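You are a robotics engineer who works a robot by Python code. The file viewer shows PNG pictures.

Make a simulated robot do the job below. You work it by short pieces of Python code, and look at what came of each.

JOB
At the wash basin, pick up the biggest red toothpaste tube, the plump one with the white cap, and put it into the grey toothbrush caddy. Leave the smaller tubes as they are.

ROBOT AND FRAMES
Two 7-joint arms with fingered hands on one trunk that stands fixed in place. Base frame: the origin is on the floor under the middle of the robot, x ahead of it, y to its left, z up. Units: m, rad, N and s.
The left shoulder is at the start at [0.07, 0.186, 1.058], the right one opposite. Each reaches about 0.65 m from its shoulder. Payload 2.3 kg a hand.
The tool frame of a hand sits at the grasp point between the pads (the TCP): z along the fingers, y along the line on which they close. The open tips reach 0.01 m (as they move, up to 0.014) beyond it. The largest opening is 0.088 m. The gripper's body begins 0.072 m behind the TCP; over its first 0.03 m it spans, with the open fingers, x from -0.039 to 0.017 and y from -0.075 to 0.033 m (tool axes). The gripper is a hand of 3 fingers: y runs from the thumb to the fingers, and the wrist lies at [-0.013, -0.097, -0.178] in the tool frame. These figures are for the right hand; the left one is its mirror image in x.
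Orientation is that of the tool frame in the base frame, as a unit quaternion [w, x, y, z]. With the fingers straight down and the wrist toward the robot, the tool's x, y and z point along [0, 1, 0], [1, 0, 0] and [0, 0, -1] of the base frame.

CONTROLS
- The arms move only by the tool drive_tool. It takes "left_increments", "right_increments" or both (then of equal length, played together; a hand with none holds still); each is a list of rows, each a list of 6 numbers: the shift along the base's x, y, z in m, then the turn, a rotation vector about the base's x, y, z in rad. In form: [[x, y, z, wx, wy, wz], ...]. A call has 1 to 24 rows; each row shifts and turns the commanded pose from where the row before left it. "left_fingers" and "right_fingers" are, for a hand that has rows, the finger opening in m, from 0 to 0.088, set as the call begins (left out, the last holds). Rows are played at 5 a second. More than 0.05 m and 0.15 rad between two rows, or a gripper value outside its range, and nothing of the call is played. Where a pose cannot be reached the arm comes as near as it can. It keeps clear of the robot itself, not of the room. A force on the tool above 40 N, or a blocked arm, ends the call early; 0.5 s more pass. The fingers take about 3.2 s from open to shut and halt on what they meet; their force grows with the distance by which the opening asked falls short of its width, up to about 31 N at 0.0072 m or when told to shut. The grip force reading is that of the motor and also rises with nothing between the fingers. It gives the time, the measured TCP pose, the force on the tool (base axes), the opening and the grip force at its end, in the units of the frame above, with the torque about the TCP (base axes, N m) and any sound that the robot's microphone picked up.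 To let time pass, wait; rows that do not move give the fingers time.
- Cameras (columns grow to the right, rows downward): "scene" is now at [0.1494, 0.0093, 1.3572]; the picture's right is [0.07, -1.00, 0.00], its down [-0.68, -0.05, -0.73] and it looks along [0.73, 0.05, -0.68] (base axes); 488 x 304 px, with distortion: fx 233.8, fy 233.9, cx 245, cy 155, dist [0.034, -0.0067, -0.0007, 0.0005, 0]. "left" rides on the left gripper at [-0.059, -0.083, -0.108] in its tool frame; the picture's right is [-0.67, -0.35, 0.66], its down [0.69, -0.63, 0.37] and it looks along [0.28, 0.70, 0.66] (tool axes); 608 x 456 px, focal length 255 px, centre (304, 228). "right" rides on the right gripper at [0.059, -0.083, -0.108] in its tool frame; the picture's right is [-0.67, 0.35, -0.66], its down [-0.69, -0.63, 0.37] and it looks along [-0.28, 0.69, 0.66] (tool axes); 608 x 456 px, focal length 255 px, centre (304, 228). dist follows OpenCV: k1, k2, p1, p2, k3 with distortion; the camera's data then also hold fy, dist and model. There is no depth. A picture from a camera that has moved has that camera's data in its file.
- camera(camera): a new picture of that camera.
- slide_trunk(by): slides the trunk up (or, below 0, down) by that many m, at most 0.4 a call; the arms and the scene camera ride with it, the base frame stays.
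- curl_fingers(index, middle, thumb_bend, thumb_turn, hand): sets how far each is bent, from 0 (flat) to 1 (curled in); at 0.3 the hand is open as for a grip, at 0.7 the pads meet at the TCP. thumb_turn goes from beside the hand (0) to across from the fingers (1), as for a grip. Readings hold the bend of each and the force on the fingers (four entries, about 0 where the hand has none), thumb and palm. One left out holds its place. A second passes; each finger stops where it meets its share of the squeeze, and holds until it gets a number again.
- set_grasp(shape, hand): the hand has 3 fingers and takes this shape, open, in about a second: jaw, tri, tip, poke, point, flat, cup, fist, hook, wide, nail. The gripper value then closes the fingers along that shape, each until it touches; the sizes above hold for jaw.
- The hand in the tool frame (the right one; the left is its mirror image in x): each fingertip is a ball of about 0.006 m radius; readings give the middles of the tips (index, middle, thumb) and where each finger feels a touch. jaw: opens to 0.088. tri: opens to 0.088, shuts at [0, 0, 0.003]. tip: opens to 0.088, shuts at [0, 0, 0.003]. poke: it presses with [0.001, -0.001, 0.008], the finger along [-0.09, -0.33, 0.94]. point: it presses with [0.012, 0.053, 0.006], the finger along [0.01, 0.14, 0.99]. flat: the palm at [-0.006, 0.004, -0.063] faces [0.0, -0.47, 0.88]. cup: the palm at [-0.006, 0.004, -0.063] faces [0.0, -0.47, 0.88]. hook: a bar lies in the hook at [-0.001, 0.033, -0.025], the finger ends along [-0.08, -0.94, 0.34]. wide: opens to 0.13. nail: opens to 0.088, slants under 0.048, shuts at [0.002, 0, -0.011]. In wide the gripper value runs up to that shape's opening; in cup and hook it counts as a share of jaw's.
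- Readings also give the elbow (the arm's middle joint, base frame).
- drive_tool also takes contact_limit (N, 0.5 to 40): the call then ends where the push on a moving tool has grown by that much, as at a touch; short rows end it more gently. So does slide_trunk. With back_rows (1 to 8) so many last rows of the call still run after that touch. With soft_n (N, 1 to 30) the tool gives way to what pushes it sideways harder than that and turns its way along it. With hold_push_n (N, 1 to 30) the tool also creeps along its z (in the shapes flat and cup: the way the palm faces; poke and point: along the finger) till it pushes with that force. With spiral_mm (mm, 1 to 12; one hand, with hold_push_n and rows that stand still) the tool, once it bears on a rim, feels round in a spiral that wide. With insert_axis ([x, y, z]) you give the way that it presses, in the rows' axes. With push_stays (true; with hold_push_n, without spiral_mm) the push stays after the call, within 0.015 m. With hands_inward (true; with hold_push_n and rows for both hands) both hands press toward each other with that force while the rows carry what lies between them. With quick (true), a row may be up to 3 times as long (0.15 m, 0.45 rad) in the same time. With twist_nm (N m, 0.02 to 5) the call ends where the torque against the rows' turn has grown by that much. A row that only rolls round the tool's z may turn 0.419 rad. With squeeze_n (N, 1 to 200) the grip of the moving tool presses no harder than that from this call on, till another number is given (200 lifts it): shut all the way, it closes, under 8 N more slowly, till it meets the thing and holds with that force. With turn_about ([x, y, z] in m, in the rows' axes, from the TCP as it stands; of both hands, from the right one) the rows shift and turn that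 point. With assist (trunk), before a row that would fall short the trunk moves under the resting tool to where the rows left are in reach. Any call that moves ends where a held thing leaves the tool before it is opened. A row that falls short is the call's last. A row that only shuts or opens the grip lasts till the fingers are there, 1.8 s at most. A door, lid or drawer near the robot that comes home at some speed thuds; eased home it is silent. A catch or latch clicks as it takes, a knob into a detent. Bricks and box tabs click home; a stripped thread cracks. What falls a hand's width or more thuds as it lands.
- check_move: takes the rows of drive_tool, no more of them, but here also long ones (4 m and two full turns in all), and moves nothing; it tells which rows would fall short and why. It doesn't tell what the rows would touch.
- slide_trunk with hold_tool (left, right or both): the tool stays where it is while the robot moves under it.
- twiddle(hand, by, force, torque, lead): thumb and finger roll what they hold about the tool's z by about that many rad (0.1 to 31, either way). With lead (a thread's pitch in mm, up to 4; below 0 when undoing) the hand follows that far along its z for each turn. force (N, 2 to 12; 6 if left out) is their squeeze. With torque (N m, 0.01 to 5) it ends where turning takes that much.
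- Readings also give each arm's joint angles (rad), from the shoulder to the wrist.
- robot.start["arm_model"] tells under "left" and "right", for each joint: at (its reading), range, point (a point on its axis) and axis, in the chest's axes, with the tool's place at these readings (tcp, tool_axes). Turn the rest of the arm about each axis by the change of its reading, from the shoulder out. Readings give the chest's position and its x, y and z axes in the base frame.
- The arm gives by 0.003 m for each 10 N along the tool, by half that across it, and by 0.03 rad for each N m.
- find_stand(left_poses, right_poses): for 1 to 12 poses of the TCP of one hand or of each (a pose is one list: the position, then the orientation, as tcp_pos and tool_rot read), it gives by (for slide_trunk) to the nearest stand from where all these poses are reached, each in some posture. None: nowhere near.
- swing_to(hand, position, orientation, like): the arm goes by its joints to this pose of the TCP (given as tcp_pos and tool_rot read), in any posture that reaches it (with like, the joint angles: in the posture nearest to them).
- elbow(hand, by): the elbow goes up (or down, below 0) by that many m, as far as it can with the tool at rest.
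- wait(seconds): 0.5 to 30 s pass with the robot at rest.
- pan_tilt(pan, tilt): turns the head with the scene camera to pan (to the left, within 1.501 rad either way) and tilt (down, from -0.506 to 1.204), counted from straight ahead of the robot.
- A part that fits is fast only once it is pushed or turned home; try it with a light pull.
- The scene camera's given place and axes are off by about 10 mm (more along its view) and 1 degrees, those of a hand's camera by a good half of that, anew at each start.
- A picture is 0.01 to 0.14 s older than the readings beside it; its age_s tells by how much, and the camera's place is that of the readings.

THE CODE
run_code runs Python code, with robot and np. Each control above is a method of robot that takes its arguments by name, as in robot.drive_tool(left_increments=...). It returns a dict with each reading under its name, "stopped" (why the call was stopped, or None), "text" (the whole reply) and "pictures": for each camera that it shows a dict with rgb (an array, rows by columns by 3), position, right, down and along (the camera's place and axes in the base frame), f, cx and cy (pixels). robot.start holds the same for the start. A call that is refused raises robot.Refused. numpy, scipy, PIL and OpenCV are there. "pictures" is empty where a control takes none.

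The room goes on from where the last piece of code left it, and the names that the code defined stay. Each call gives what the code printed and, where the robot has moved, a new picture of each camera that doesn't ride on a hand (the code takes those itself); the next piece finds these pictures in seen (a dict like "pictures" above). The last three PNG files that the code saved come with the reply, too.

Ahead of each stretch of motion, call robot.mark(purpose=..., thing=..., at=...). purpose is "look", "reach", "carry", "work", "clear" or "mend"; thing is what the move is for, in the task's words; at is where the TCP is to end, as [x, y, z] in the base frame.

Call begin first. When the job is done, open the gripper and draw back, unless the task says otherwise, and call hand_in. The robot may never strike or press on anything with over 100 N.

Request:
begin()

```text
The code runs in /workdir/runs/start0.
t: 0.0
left_tcp_pos: [0.3632, 0.2684, 1.2342]
left_tool_rot: [-0.001, 0.707, 0.707, 0.0]
left_wrist_force: [-0.2, 0.5, -0.5]
left_moment: [0.0, 0.01, 0.01]
left_gripper_width: 0.0876
left_grasp_force: 0.1
left_shape: jaw
left_bend: [0.3, 0.3, 0.3, 0.97]
left_finger forces: [0.2, 0.0, 0.0, 0.0, 0.0, 0.0]
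left_fingertips: [[-0.0057, 0.0487, 0.0021], [0.009, 0.0494, 0.0027], [-0.0002, -0.0496, 0.0012]]
left_joint angles: [2.831, 0.648, 1.155, 0.939, 1.972, 1.833, -2.899]
left_elbow: [0.14, 0.3064, 1.2426]
right_tcp_pos: [0.4671, -0.0429, 1.1687]
right_tool_rot: [-0.001, 0.707, 0.707, 0.0]
right_wrist_force: [0.6, 0.4, -0.2]
right_moment: [0.03, 0.0, 0.02]
right_gripper_width: 0.0877
right_grasp_force: 0.0
right_shape: jaw
right_bend: [0.3, 0.3, 0.3, 0.97]
right_finger forces: [0.0, 0.0, 0.0, 0.0, 0.0, 0.0]
right_fingertips: [[0.0049, 0.0491, 0.0022], [-0.0091, 0.0501, 0.0028], [0.0001, -0.0505, 0.0012]]
right_joint angles: [2.639, -0.155, 0.503, 0.661, -0.401, -1.375, 0.436]
right_elbow: [0.1963, -0.1401, 1.2441]
trunk travel left (down, up): [-0.616, 0.224]
chest position: [0.0041, 0.0019, 1.0575]
chest axes: [[1.0, -0.0002, -0.0041], [0.0002, 1.0, -0.002], [0.0041, 0.002, 1.0]]
head pan, tilt: [0.072, 0.747]
at 0 s; pictures: scene
```

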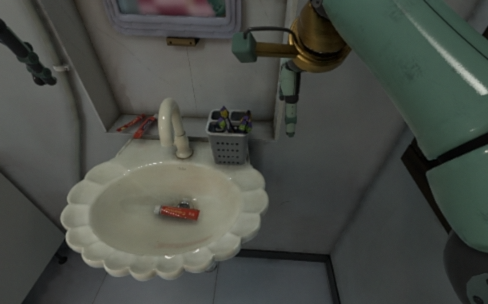

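```python
from PIL import Image
import cv2
print(robot.start.keys())
def save(p,name,s=1):
    im=Image.fromarray(p['rgb']); 
    if s!=1: im=im.resize((int(im.width*s),int(im.height*s)),Image.LANCZOS)
    im.save(name)
P={}
for c in ['scene','left','right']:
    r=robot.camera(camera=c)
    P[c]=r['pictures'][c]
    print({k:v for k,v in P[c].items() if k!='rgb'})
save(P['scene'],'scene.png',3); save(P['left'],'left.png',2); save(P['right'],'right.png',2)
print(robot.start['arm_model'])
```

```text
dict_keys(['stopped', 'text', 't', 'left_tcp_pos', 'left_tool_rot', 'left_wrist_force', 'left_moment', 'left_gripper_width', 'left_grasp_force', 'left_shape', 'left_bend', 'left_finger forces', 'left_fingertips', 'left_joint angles', 'left_elbow', 'right_tcp_pos', 'right_tool_rot', 'right_wrist_force', 'right_moment', 'right_gripper_width', 'right_grasp_force', 'right_shape', 'right_bend', 'right_finger forces', 'right_fingertips', 'right_joint angles', 'right_elbow', 'trunk travel left (down, up)', 'chest position', 'chest axes', 'head pan, tilt', 'pictures', 'arm_model'])
{'position': array([0.1494, 0.0093, 1.3572]), 'right': array([ 0.071 , -0.9975,  0.0017]), 'down': array([-0.6806, -0.0497, -0.7309]), 'along': array([ 0.7292,  0.0508, -0.6824]), 'f': 233.8, 'cx': 245.0, 'cy': 155.0, 'fy': 233.9, 'dist': array([ 0.034 , -0.0067, -0.0007,  0.0005,  0.    ]), 'model': 'radial', 'age_s': 0.026}
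{'position': array([0.2805, 0.2093, 1.3418]), 'right': array([-0.3496, -0.6701, -0.6548]), 'down': array([-0.6292,  0.6857, -0.3658]), 'along': array([ 0.6942,  0.2842, -0.6614]), 'f': 254.8, 'cx': 304.0, 'cy': 228.0, 'age_s': 0.039}
{'position': array([0.3831, 0.0158, 1.2759]), 'right': array([ 0.3487, -0.6699,  0.6555]), 'down': array([-0.6308, -0.685 , -0.3645]), 'along': array([ 0.6931, -0.2865, -0.6615]), 'f': 254.8, 'cx': 304.0, 'cy': 228.0, 'age_s': 0.023}
{'left': {'at': [2.83005, 0.64682, 1.15558, 0.93934, 1.9717, 1.83225, -2.89829], 'range': [[-1.15192, 2.96706], [-0.40143, 2.56563], [-2.56563, 2.56563], [0.03491, 2.51327], [-2.86234, 2.86234], [-2.00713, 2.00713], [-3.00197, 3.00197]], 'point': [[0.0657, 0.1301, 0.0002], [0.0657, 0.1839, 0.0003], [0.0823, 0.2251, 0.0526], [0.1336, 0.3046, 0.1839], [0.1703, 0.3098, 0.2449], [0.2547, 0.276, 0.3561], [0.2881, 0.2762, 0.3124]], 'axis': [[0.0, -1.0, -0.002], [-0.9531, -0.0006, 0.3026], [-0.2415, -0.6012, -0.7617], [0.7985, 0.3229, -0.508], [-0.5876, 0.2352, -0.7742], [0.1915, 0.9701, 0.1493], [-0.6075, -0.0024, 0.7943]], 'slides': [False, False, False, False, False, False, False], 'tcp': [0.3529, 0.2639, 0.1789], 'tool_axes': [[0.0001, 1.0, 0.0031], [1.0, -0.0002, 0.0071], [0.0071, 0.0031, -1.0]]}, 'right': {'at': [2.63841, -0.15603, 0.50213, 0.662, -0.40073, -1.37532, 0.43651], 'range': [[-1.15192, 2.96706], [-0.40143, 2.56563], [-2.56563, 2.56563], [0.03491, 2.51327], [-2.86234, 2.86234], [-2.00713, 2.00713], [-3.00197, 3.00197]], 'point': [[0.0657, -0.1343, -0.0003], [0.0657, -0.188, -0.0004], [0.0981, -0.1775, 0.0592], [0.1908, -0.1419, 0.187], [0.2398, -0.1204, 0.2342], [0.3582, -0.0609, 0.2897], [0.3916, -0.0607, 0.246]], 'axis': [[0.0, -1.0, -0.002], [0.878, 0.0009, -0.4787], [0.4729, 0.1537, 0.8676], [-0.4878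, 0.8657, 0.1125], [0.824, 0.4141, 0.3866], [0.3368, -0.9068, 0.2535], [0.607, 0.0033, -0.7947]], 'slides': [False, False, False, False, False, False, False], 'tcp': [0.4562, -0.0475, 0.1126], 'tool_axes': [[-0.0009, 1.0, 0.0035], [1.0, 0.0009, 0.0065], [0.0065, 0.0035, -1.0]]}}
at 0 s; pictures: scene.png, left.png, right.png
```

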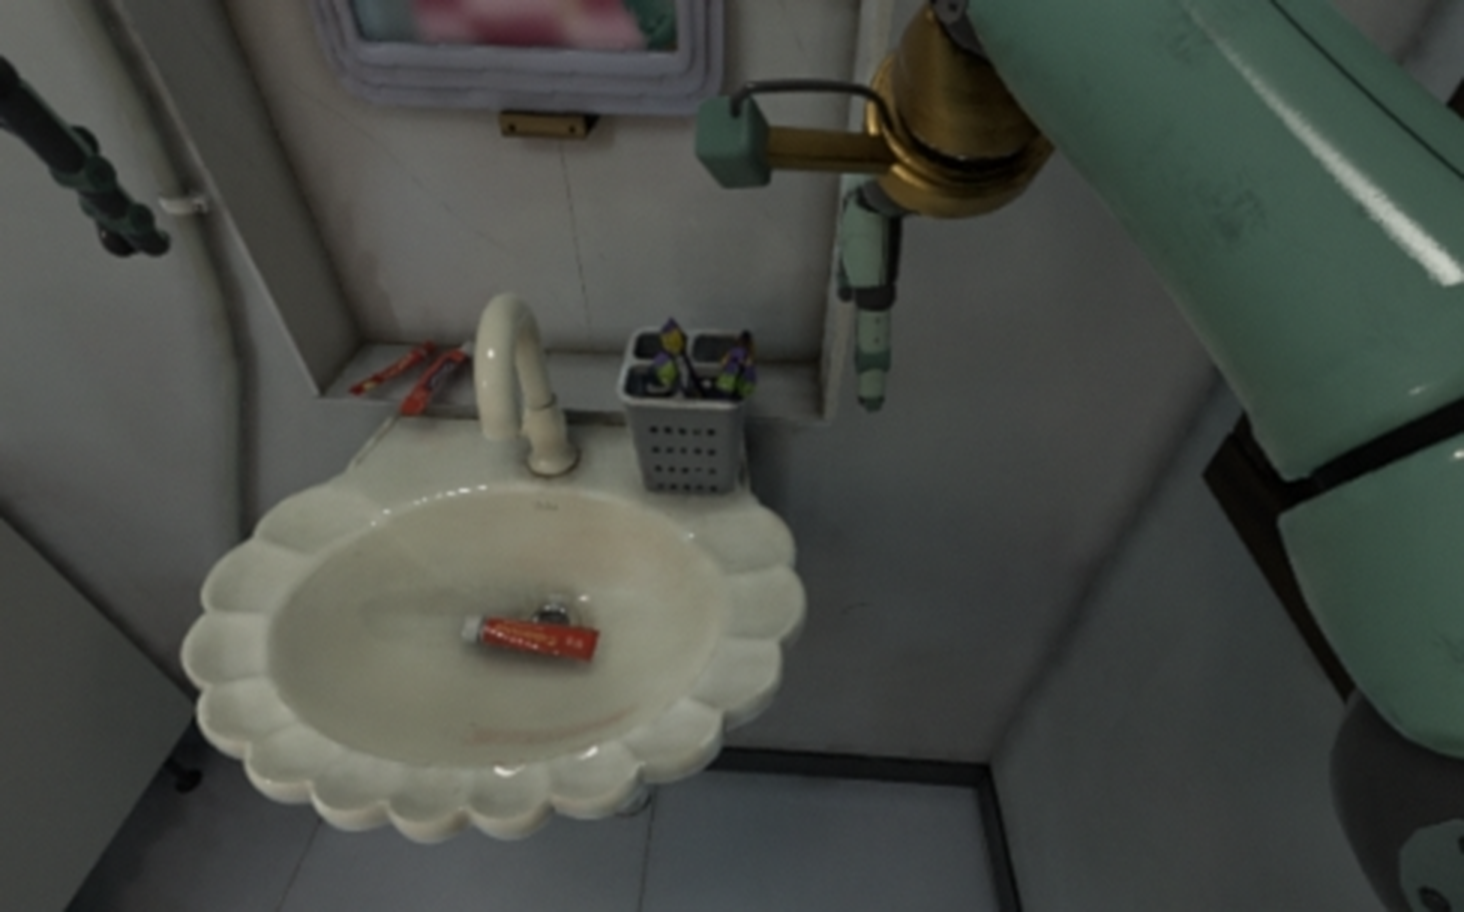

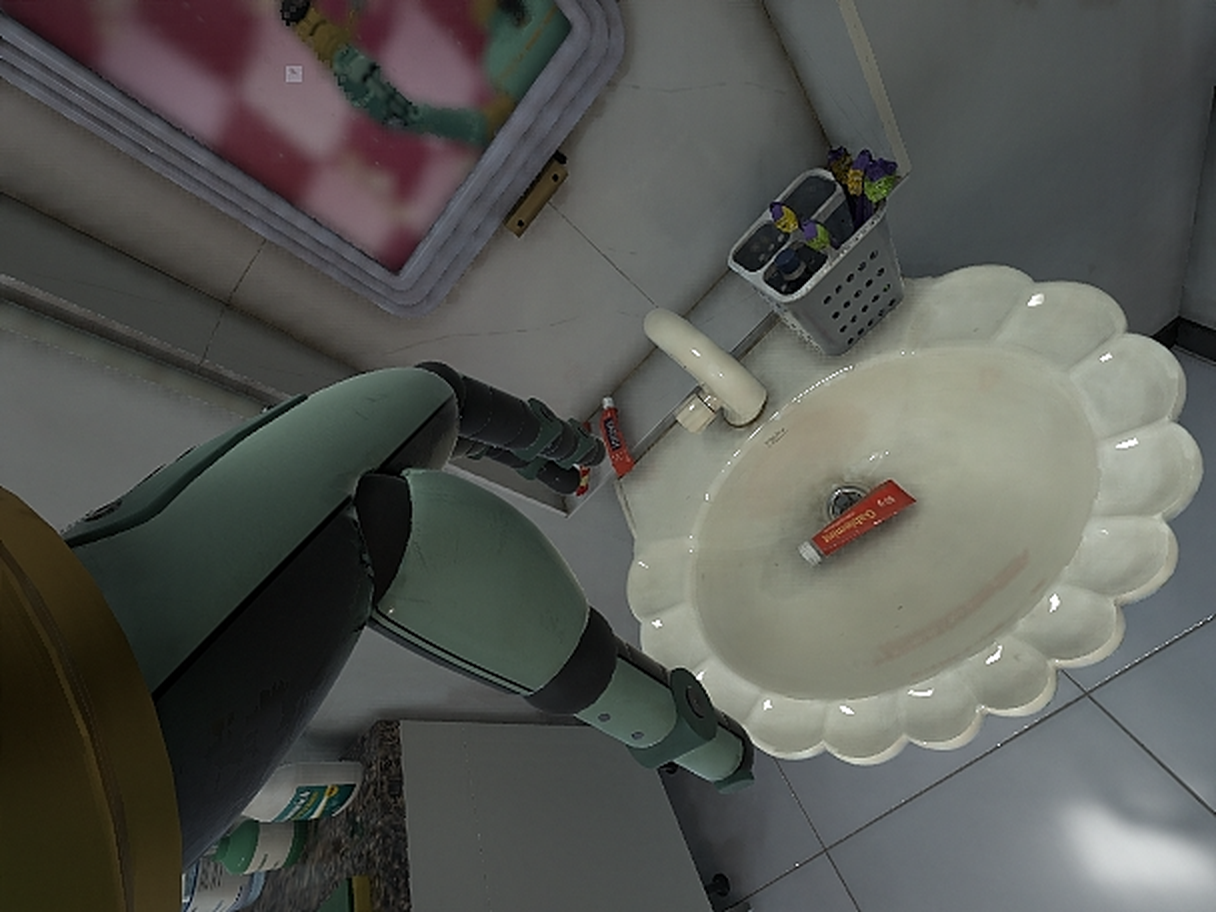

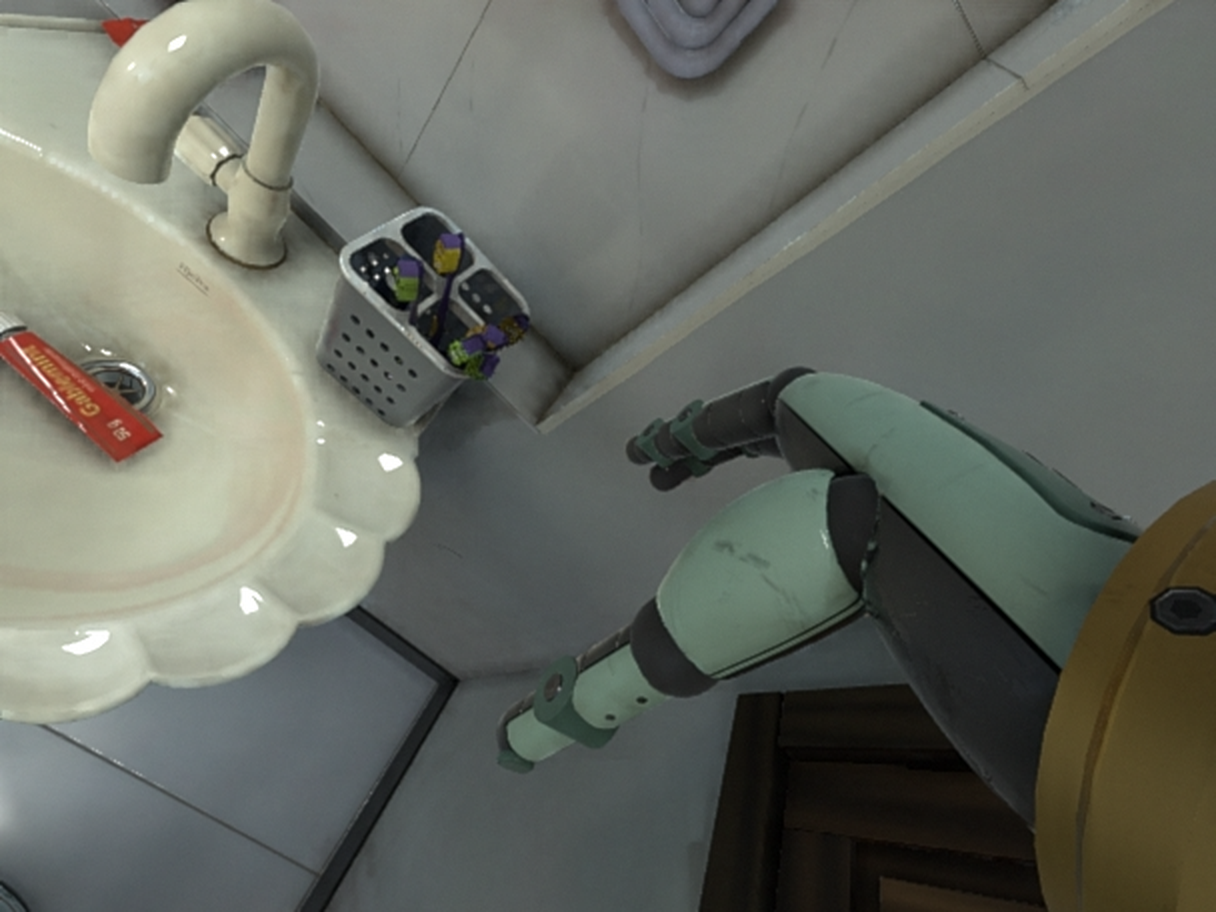

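```python
def snap(c,n=6):
    ps=[robot.camera(camera=c)['pictures'][c] for _ in range(n)]
    p=dict(ps[-1]); p['rgb']=np.mean([q['rgb'].astype(float) for q in ps],0).round().astype(np.uint8)
    return p
from PIL import ImageDraw
def crop(p,box,s,name=None,grid=10,gain=1.0,pts=None):
    x0,y0,x1,y1=box
    a=np.clip(255*(p['rgb'].astype(float)/255)**(1/gain),0,255).astype(np.uint8)
    im=Image.fromarray(a).crop(box).resize(((x1-x0)*s,(y1-y0)*s),Image.BICUBIC)
    d=ImageDraw.Draw(im)
    if grid:
        for x in range((x0//grid+1)*grid,x1,grid):
            X=(x-x0+0.5)*s; d.line([(X,0),(X,8)],fill=(255,255,0)); d.text((X-8,10),str(x),fill=(255,255,0))
        for y in range((y0//grid+1)*grid,y1,grid):
            Y=(y-y0+0.5)*s; d.line([(0,Y),(8,Y)],fill=(255,255,0)); d.text((10,Y-5),str(y),fill=(255,255,0))
    if pts is not None:
        for (u,v) in pts:
            X=(u-x0+0.5)*s;Y=(v-y0+0.5)*s
            d.ellipse([X-2,Y-2,X+2,Y+2],fill=(0,255,255))
    if name: im.save(name)
    return im
P0={c:snap(c) for c in ['scene','left','right']}
crop(P0['scene'],(195,95,265,175),12,'a.png',gain=1.4)
crop(P0['left'],(355,65,465,185),9,'b.png',gain=1.4)
crop(P0['right'],(150,95,275,220),9,'c.png',gain=1.4)
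```

```text
at 0 s; pictures: a.png, b.png, c.png
```

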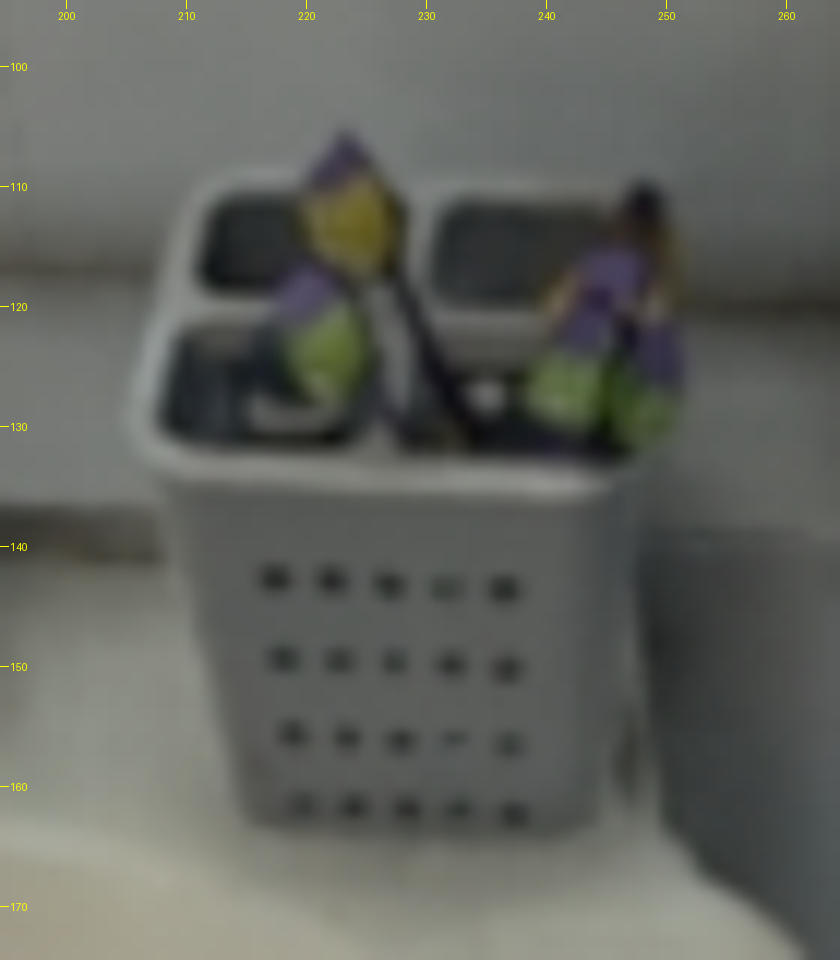

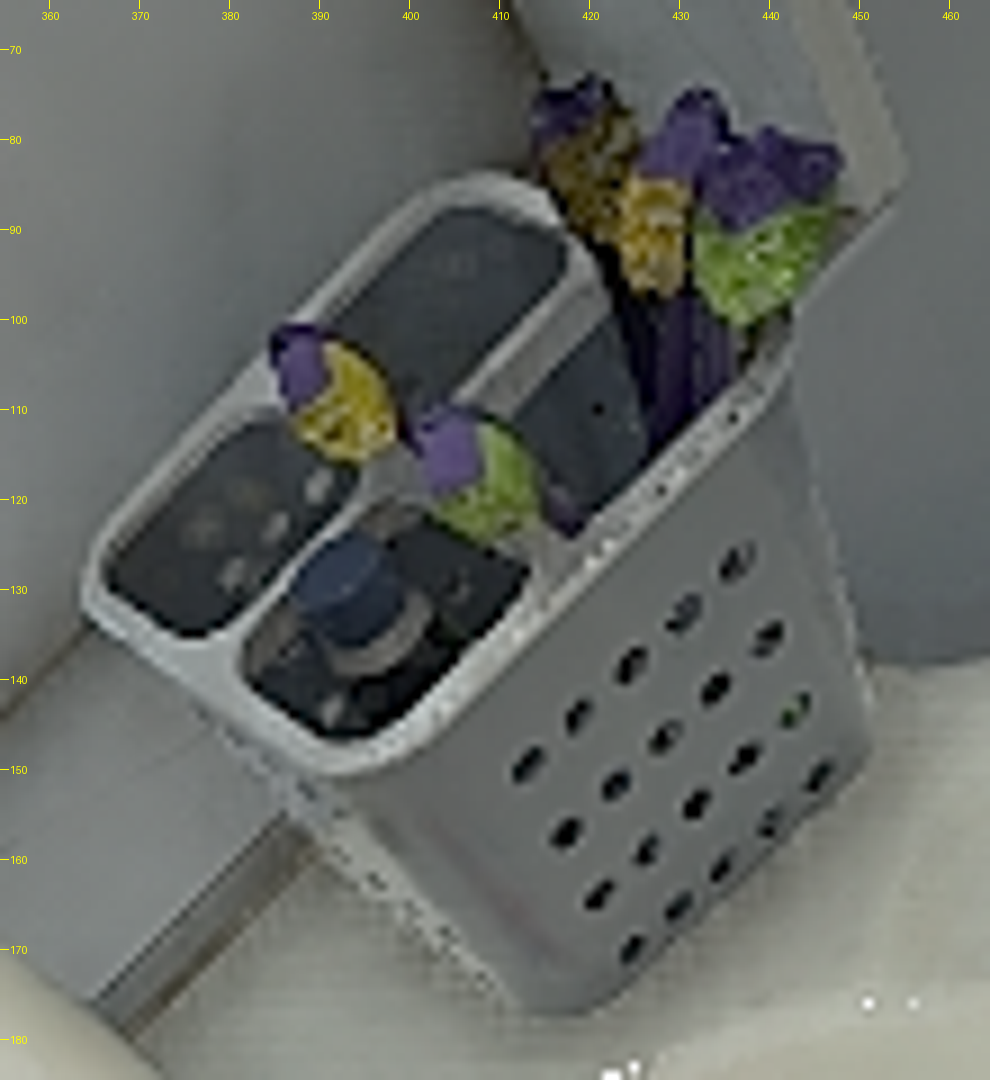

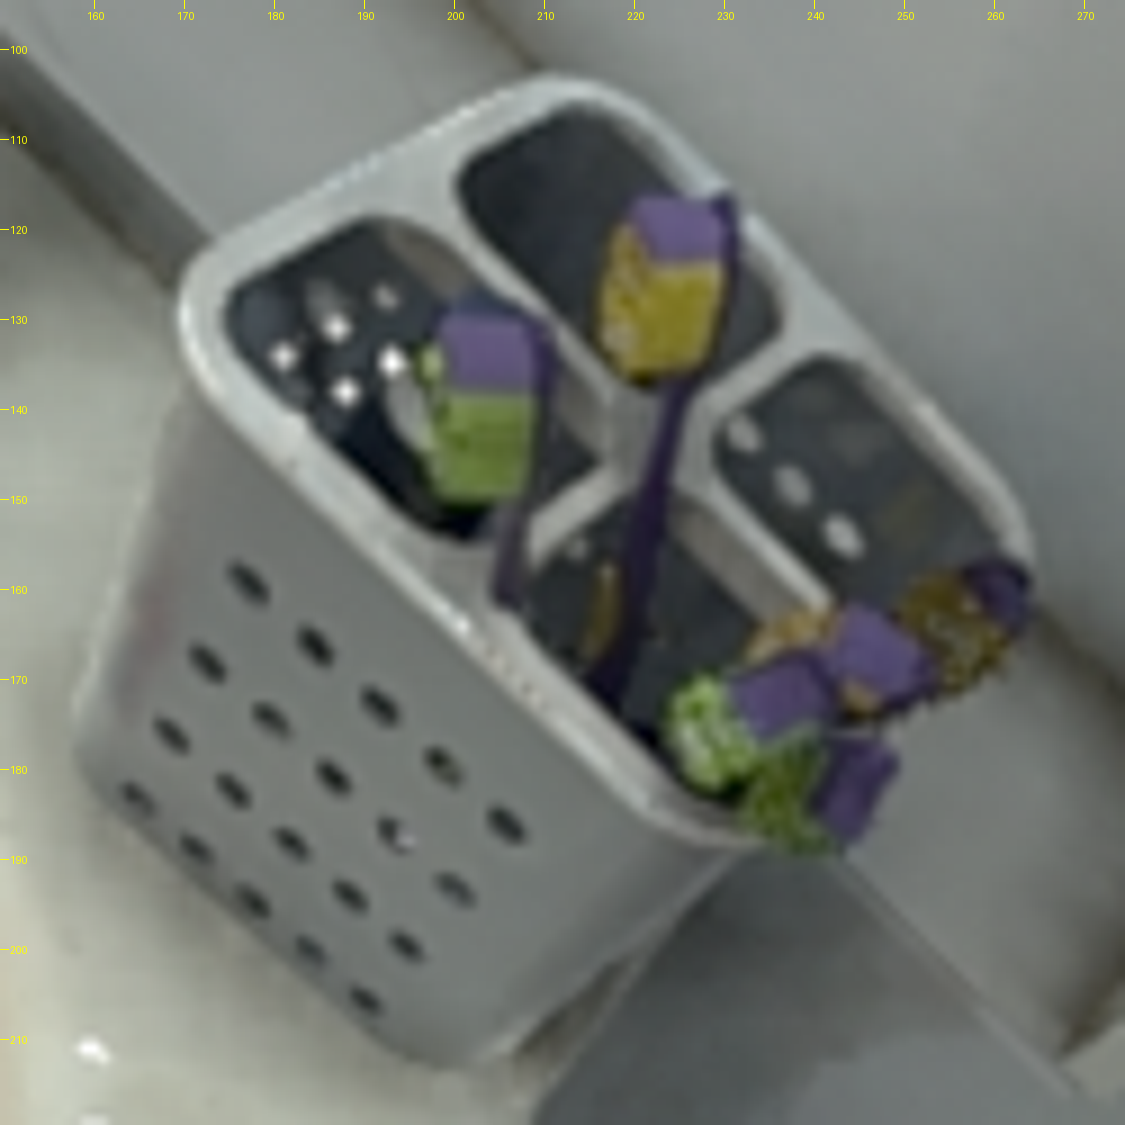

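```python
crop(P0['scene'],(140,185,215,235),14,'a.png',gain=1.2)
crop(P0['left'],(390,225,470,295),13,'b.png',gain=1.2)
crop(P0['right'],(0,140,100,240),10,'c.png',gain=1.2)
```

```text
at 0 s; pictures: a.png, b.png, c.png
```

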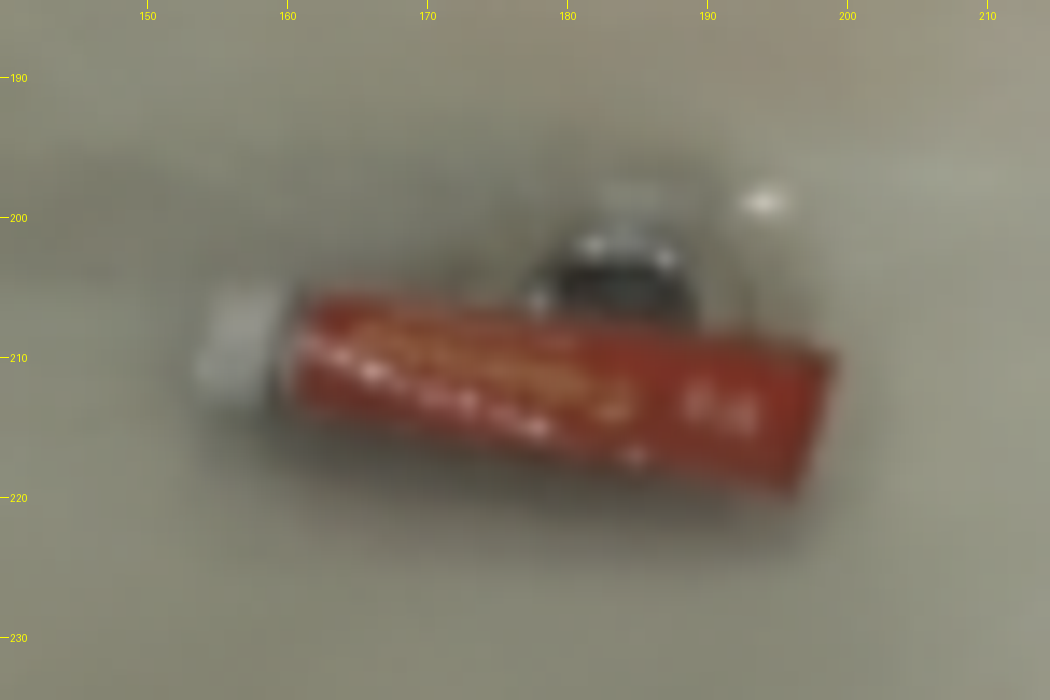

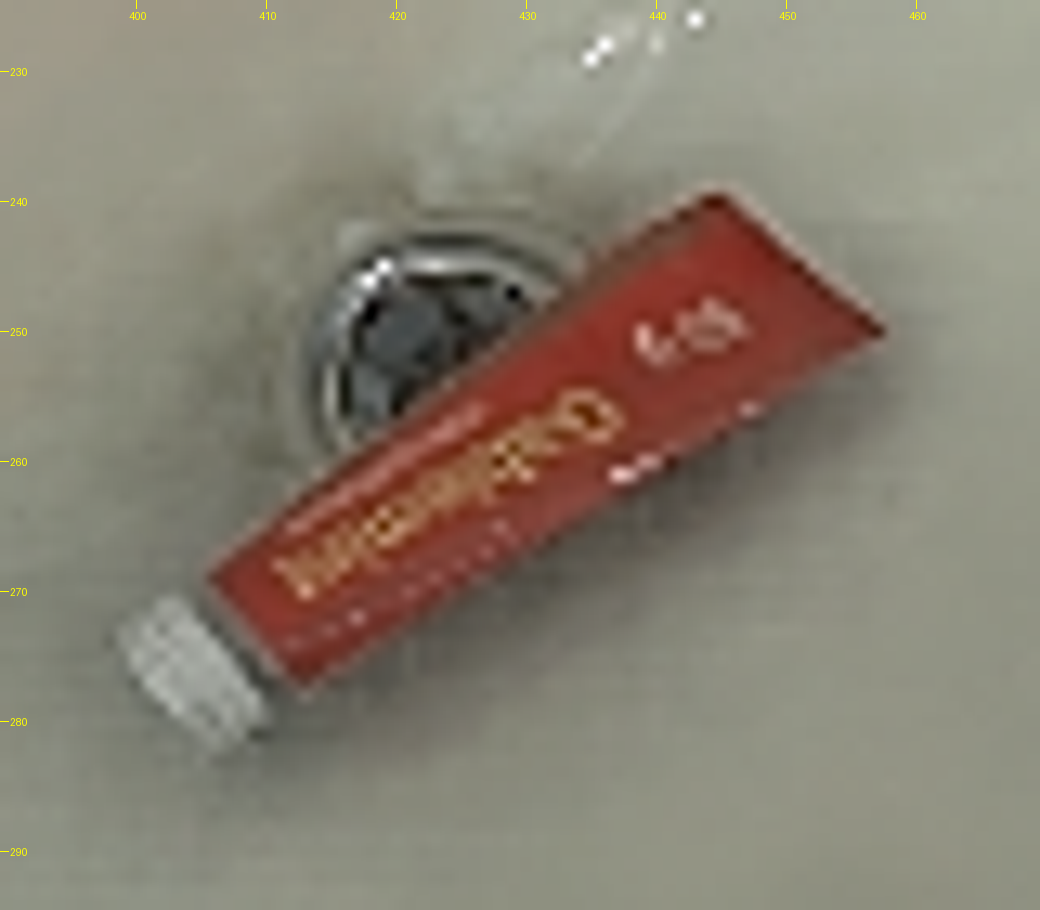

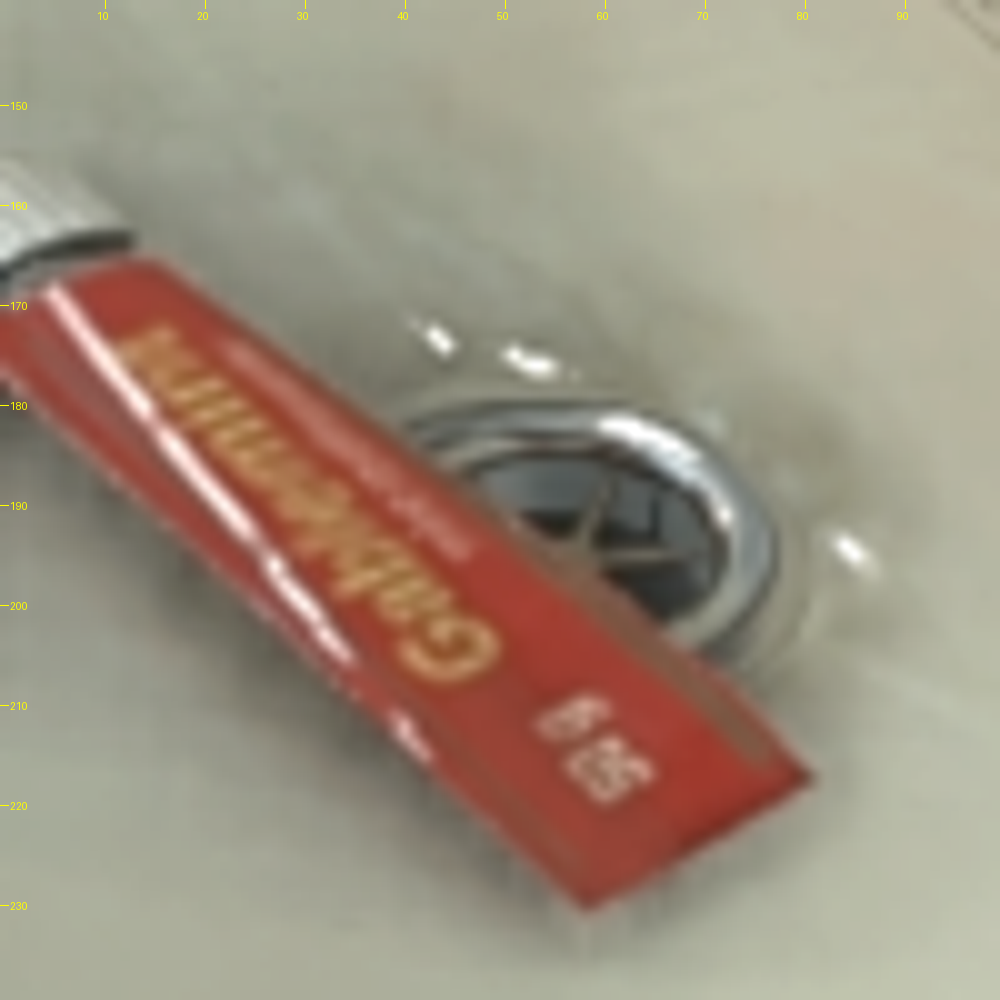

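```python
from scipy.spatial.transform import Rotation as Rot
from scipy.optimize import least_squares
def cam(p,d=None):
    R=np.array([p['right'],p['down'],p['along']]).T
    U,_,Vt=np.linalg.svd(R); R=U@Vt
    t=np.array(p['position'],float)
    if d is not None:
        t=t+R@d[:3]; R=R@Rot.from_rotvec(d[3:]).as_matrix()
    return R,t
def proj(p,X,d=None):
    R,t=cam(p,d); Y=(np.atleast_2d(X)-t)@R
    x=Y[:,0]/Y[:,2]; y=Y[:,1]/Y[:,2]
    if 'dist' in p:
        k1,k2,p1,p2,k3=p['dist']; r2=x*x+y*y; k=1+k1*r2+k2*r2*r2+k3*r2**3
        x,y=x*k+2*p1*x*y+p2*(r2+2*x*x), y*k+p1*(r2+2*y*y)+2*p2*x*y
    return np.c_[p['f']*x+p['cx']-0.5,p.get('fy',p['f'])*y+p['cy']-0.5]
def ray(p,uv,d=None):
    R,t=cam(p,d)
    K=np.array([[p['f'],0,p['cx']-0.5],[0,p.get('fy',p['f']),p['cy']-0.5],[0,0,1]])
    xy=cv2.undistortPoints(np.array([[uv]],float),K,np.array(p.get('dist',np.zeros(5)),float))[0,0]
    v=R@np.r_[xy,1]; return t,v/np.linalg.norm(v)
def tri(rays):
    A=np.zeros((3,3));b=np.zeros(3)
    for t,v in rays:
        M=np.eye(3)-np.outer(v,v);A+=M;b+=M@t
    X=np.linalg.solve(A,b)
    return X,[round(float(np.linalg.norm(np.cross(X-t,v))),4) for t,v in rays]
def onz(p,uv,z,d=None):
    t,v=ray(p,uv,d); return t+v*(z-t[2])/v[2]
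def uc(x0,y0,s,L): return [(x0+X/s-0.5,y0+Y/s-0.5) for X,Y in L]
S=uc(195,95,12,[(275,579),(331,581),(389,585),(447,588),(504,590),(283,659),(340,661),(395,663),(451,665),(507,669),(293,735),(347,738),(401,741),(455,741),(509,745),(301,805),(353,807),(406,809),(459,811),(514,814)])+uc(140,185,14,[(838,353),(795,500)])
L=uc(355,65,9,[(528,765),(579,716),(631,665),(684,614),(737,561),(566,833),(616,786),(665,738),(716,689),(768,638),(599,895),(647,850),(696,804),(745,758),(795,710),(631,949),(678,908),(722,867),(770,823),(819,776)])+uc(390,225,13,[(720,190),(888,332)])
Rr=uc(150,95,9,[(248,584),(315,647),(380,706),(443,766),(506,824),(207,663),(270,720),(333,778),(394,834),(455,888),(171,735),(233,790),(291,843),(349,895),(406,944),(138,799),(196,850),(254,902),(310,951),(365,1000)])+uc(0,140,10,[(815,778),(588,912)])
np.set_printoptions(precision=4,suppress=True,linewidth=150)
for i in [0,4,15,19,20,21]:
    print(i,tri([ray(P0['scene'],S[i]),ray(P0['left'],L[i]),ray(P0['right'],Rr[i])]))
crop(P0['scene'],(95,20,295,170),6,'a.png',gain=1.4)
crop(P0['left'],(240,60,470,270),5,'b.png',gain=1.4)
crop(P0['right'],(0,0,300,230),4,'c.png',gain=1.2,grid=20)
```

```text
0 (array([0.636 , 0.1084, 0.9432]), [0.0095, 0.0027, 0.0082])
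4 (array([0.6333, 0.0553, 0.9462]), [0.0097, 0.0023, 0.0091])
15 (array([0.6445, 0.1089, 0.8616]), [0.01, 0.0028, 0.0088])
19 (array([0.6431, 0.0556, 0.8637]), [0.0096, 0.0027, 0.0092])
20 (array([0.5736, 0.1765, 0.7032]), [0.0094, 0.0041, 0.0085])
21 (array([0.5318, 0.176 , 0.7093]), [0.0096, 0.0041, 0.0084])
at 0 s; pictures: a.png, b.png, c.png
```

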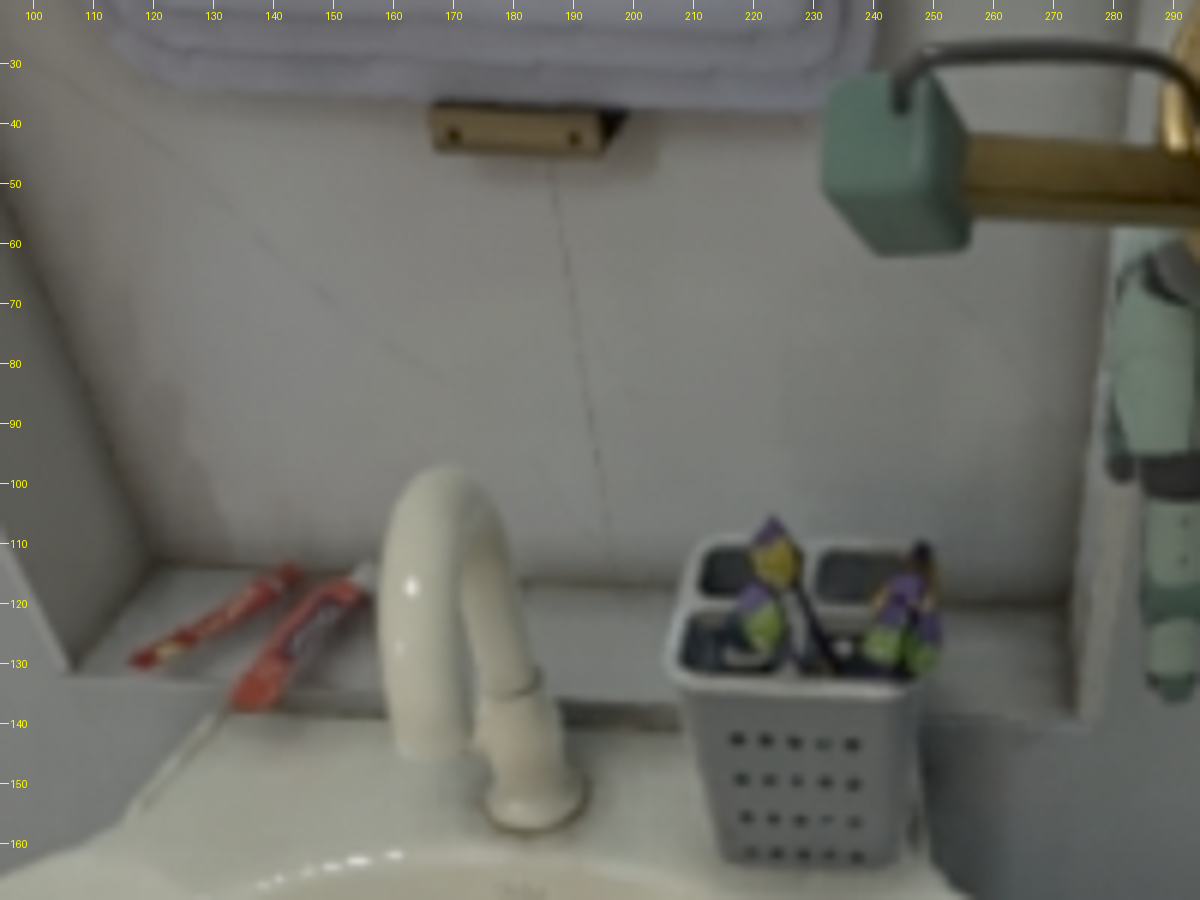

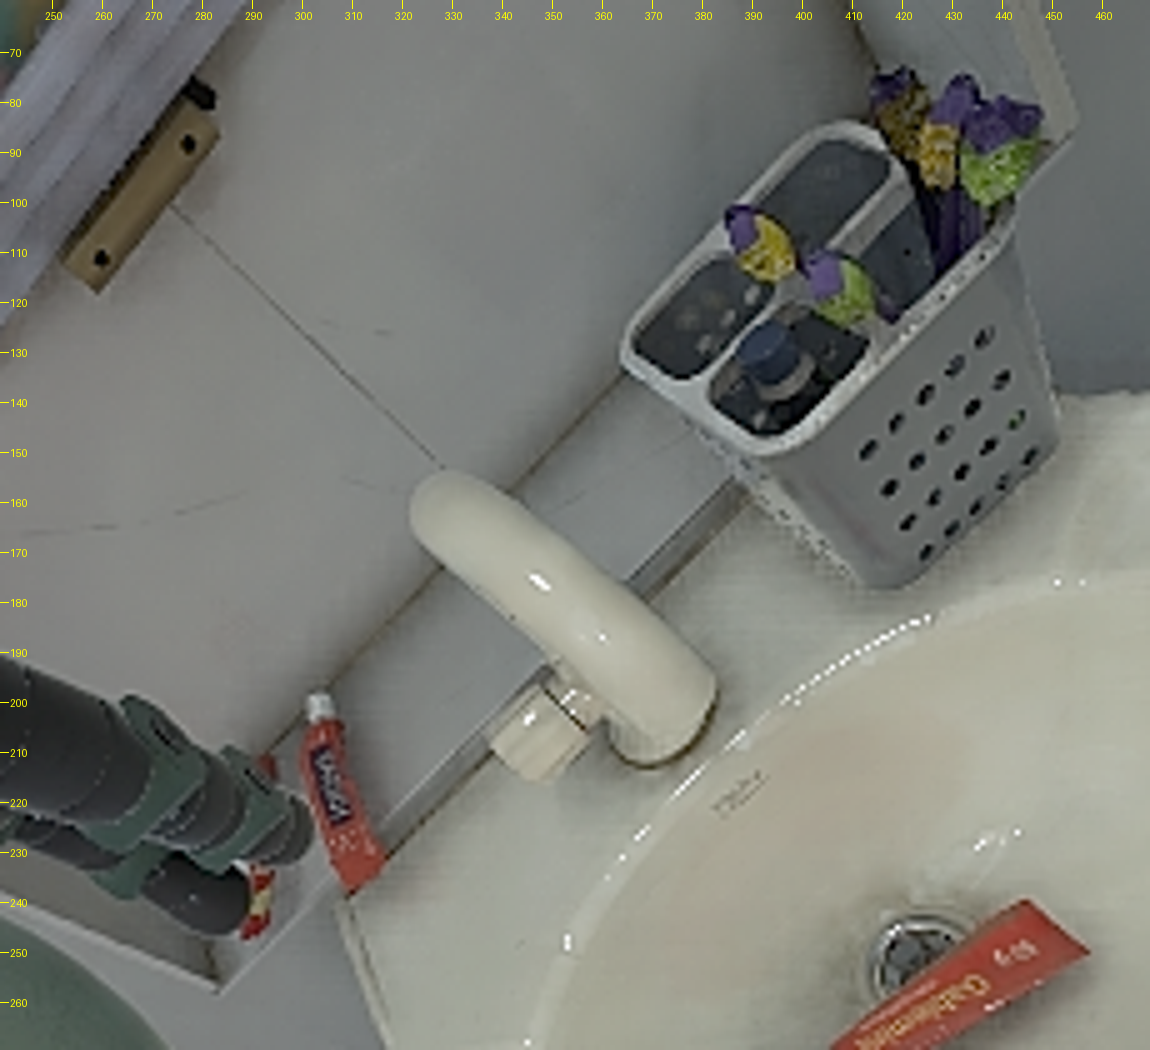

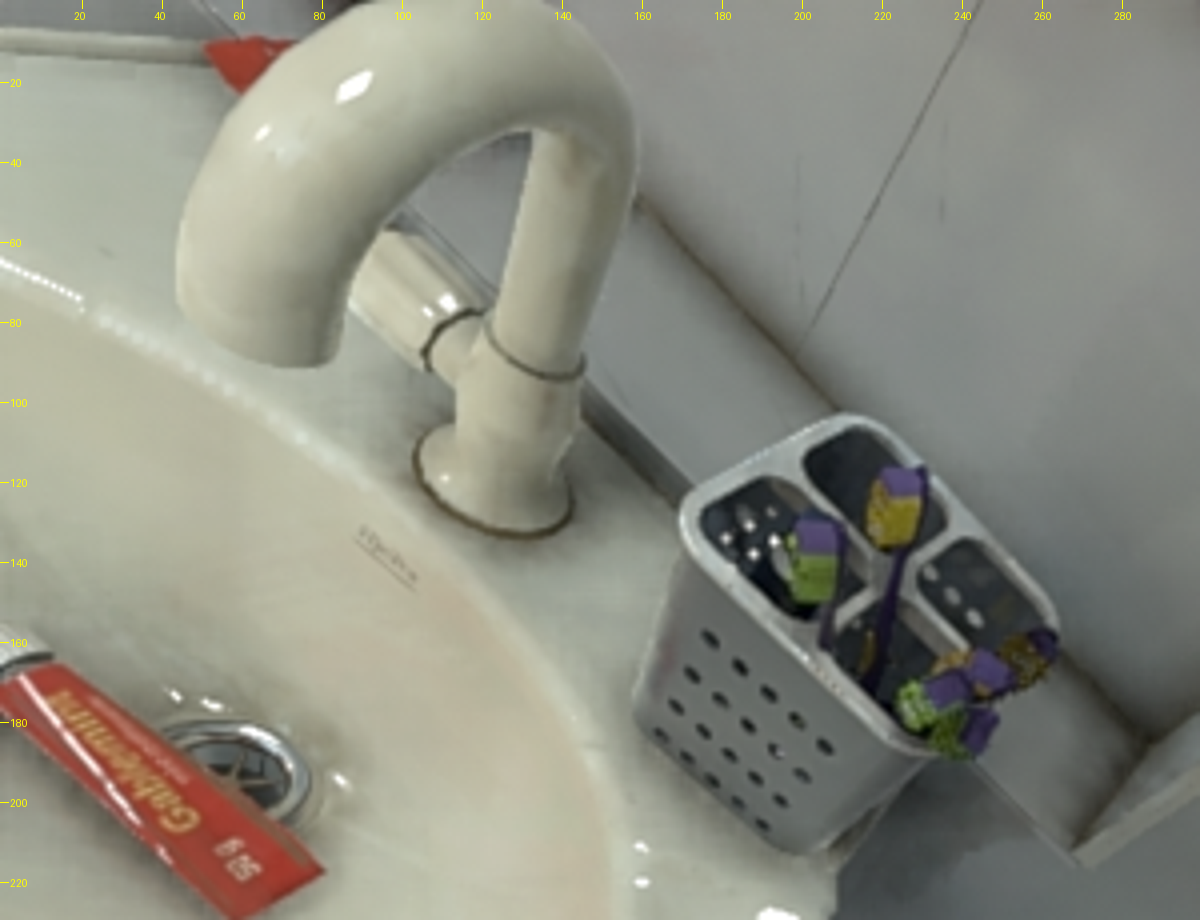

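```python
def q2R(q): return Rot.from_quat([q[1],q[2],q[3],q[0]]).as_matrix()
def R2q(R):
    q=Rot.from_matrix(R).as_quat(); return [float(q[3]),float(q[0]),float(q[1]),float(q[2])]
st=robot.start
tips={h:np.array(st[h+'_tcp_pos'])+np.array(st[h+'_fingertips'])@q2R(st[h+'_tool_rot']).T for h in ['left','right']}
for h in tips: print(h,proj(P0['scene'],tips[h]),proj(P0[h],tips[h]))
a=crop(P0['scene'],(20,55,70,105),10,gain=1.6,pts=proj(P0['scene'],tips['left']))
b=crop(P0['scene'],(265,75,315,145),10,gain=1.6,pts=proj(P0['scene'],tips['right']))
im=Image.new('RGB',(1000,700));im.paste(a,(0,0));im.paste(b,(500,0));im.save('a.png')
crop(P0['left'],(250,190,400,410),5,'b.png',gain=1.6,pts=proj(P0['left'],tips['left']))
crop(P0['right'],(230,190,380,410),5,'c.png',gain=1.4,pts=proj(P0['right'],tips['right']))
```

```text
left [[ 51.3251  72.0656]
 [ 40.1007  71.7391]
 [-29.0549 116.6848]] [[289.4989 219.0971]
 [276.4316 232.9696]
 [349.5137 362.9514]]
right [[287.8199  90.3866]
 [296.124   90.7051]
 [295.982  124.8417]] [[318.6361 217.2805]
 [331.0408 230.2012]
 [257.6949 360.9633]]
at 0 s; pictures: a.png, b.png, c.png
```

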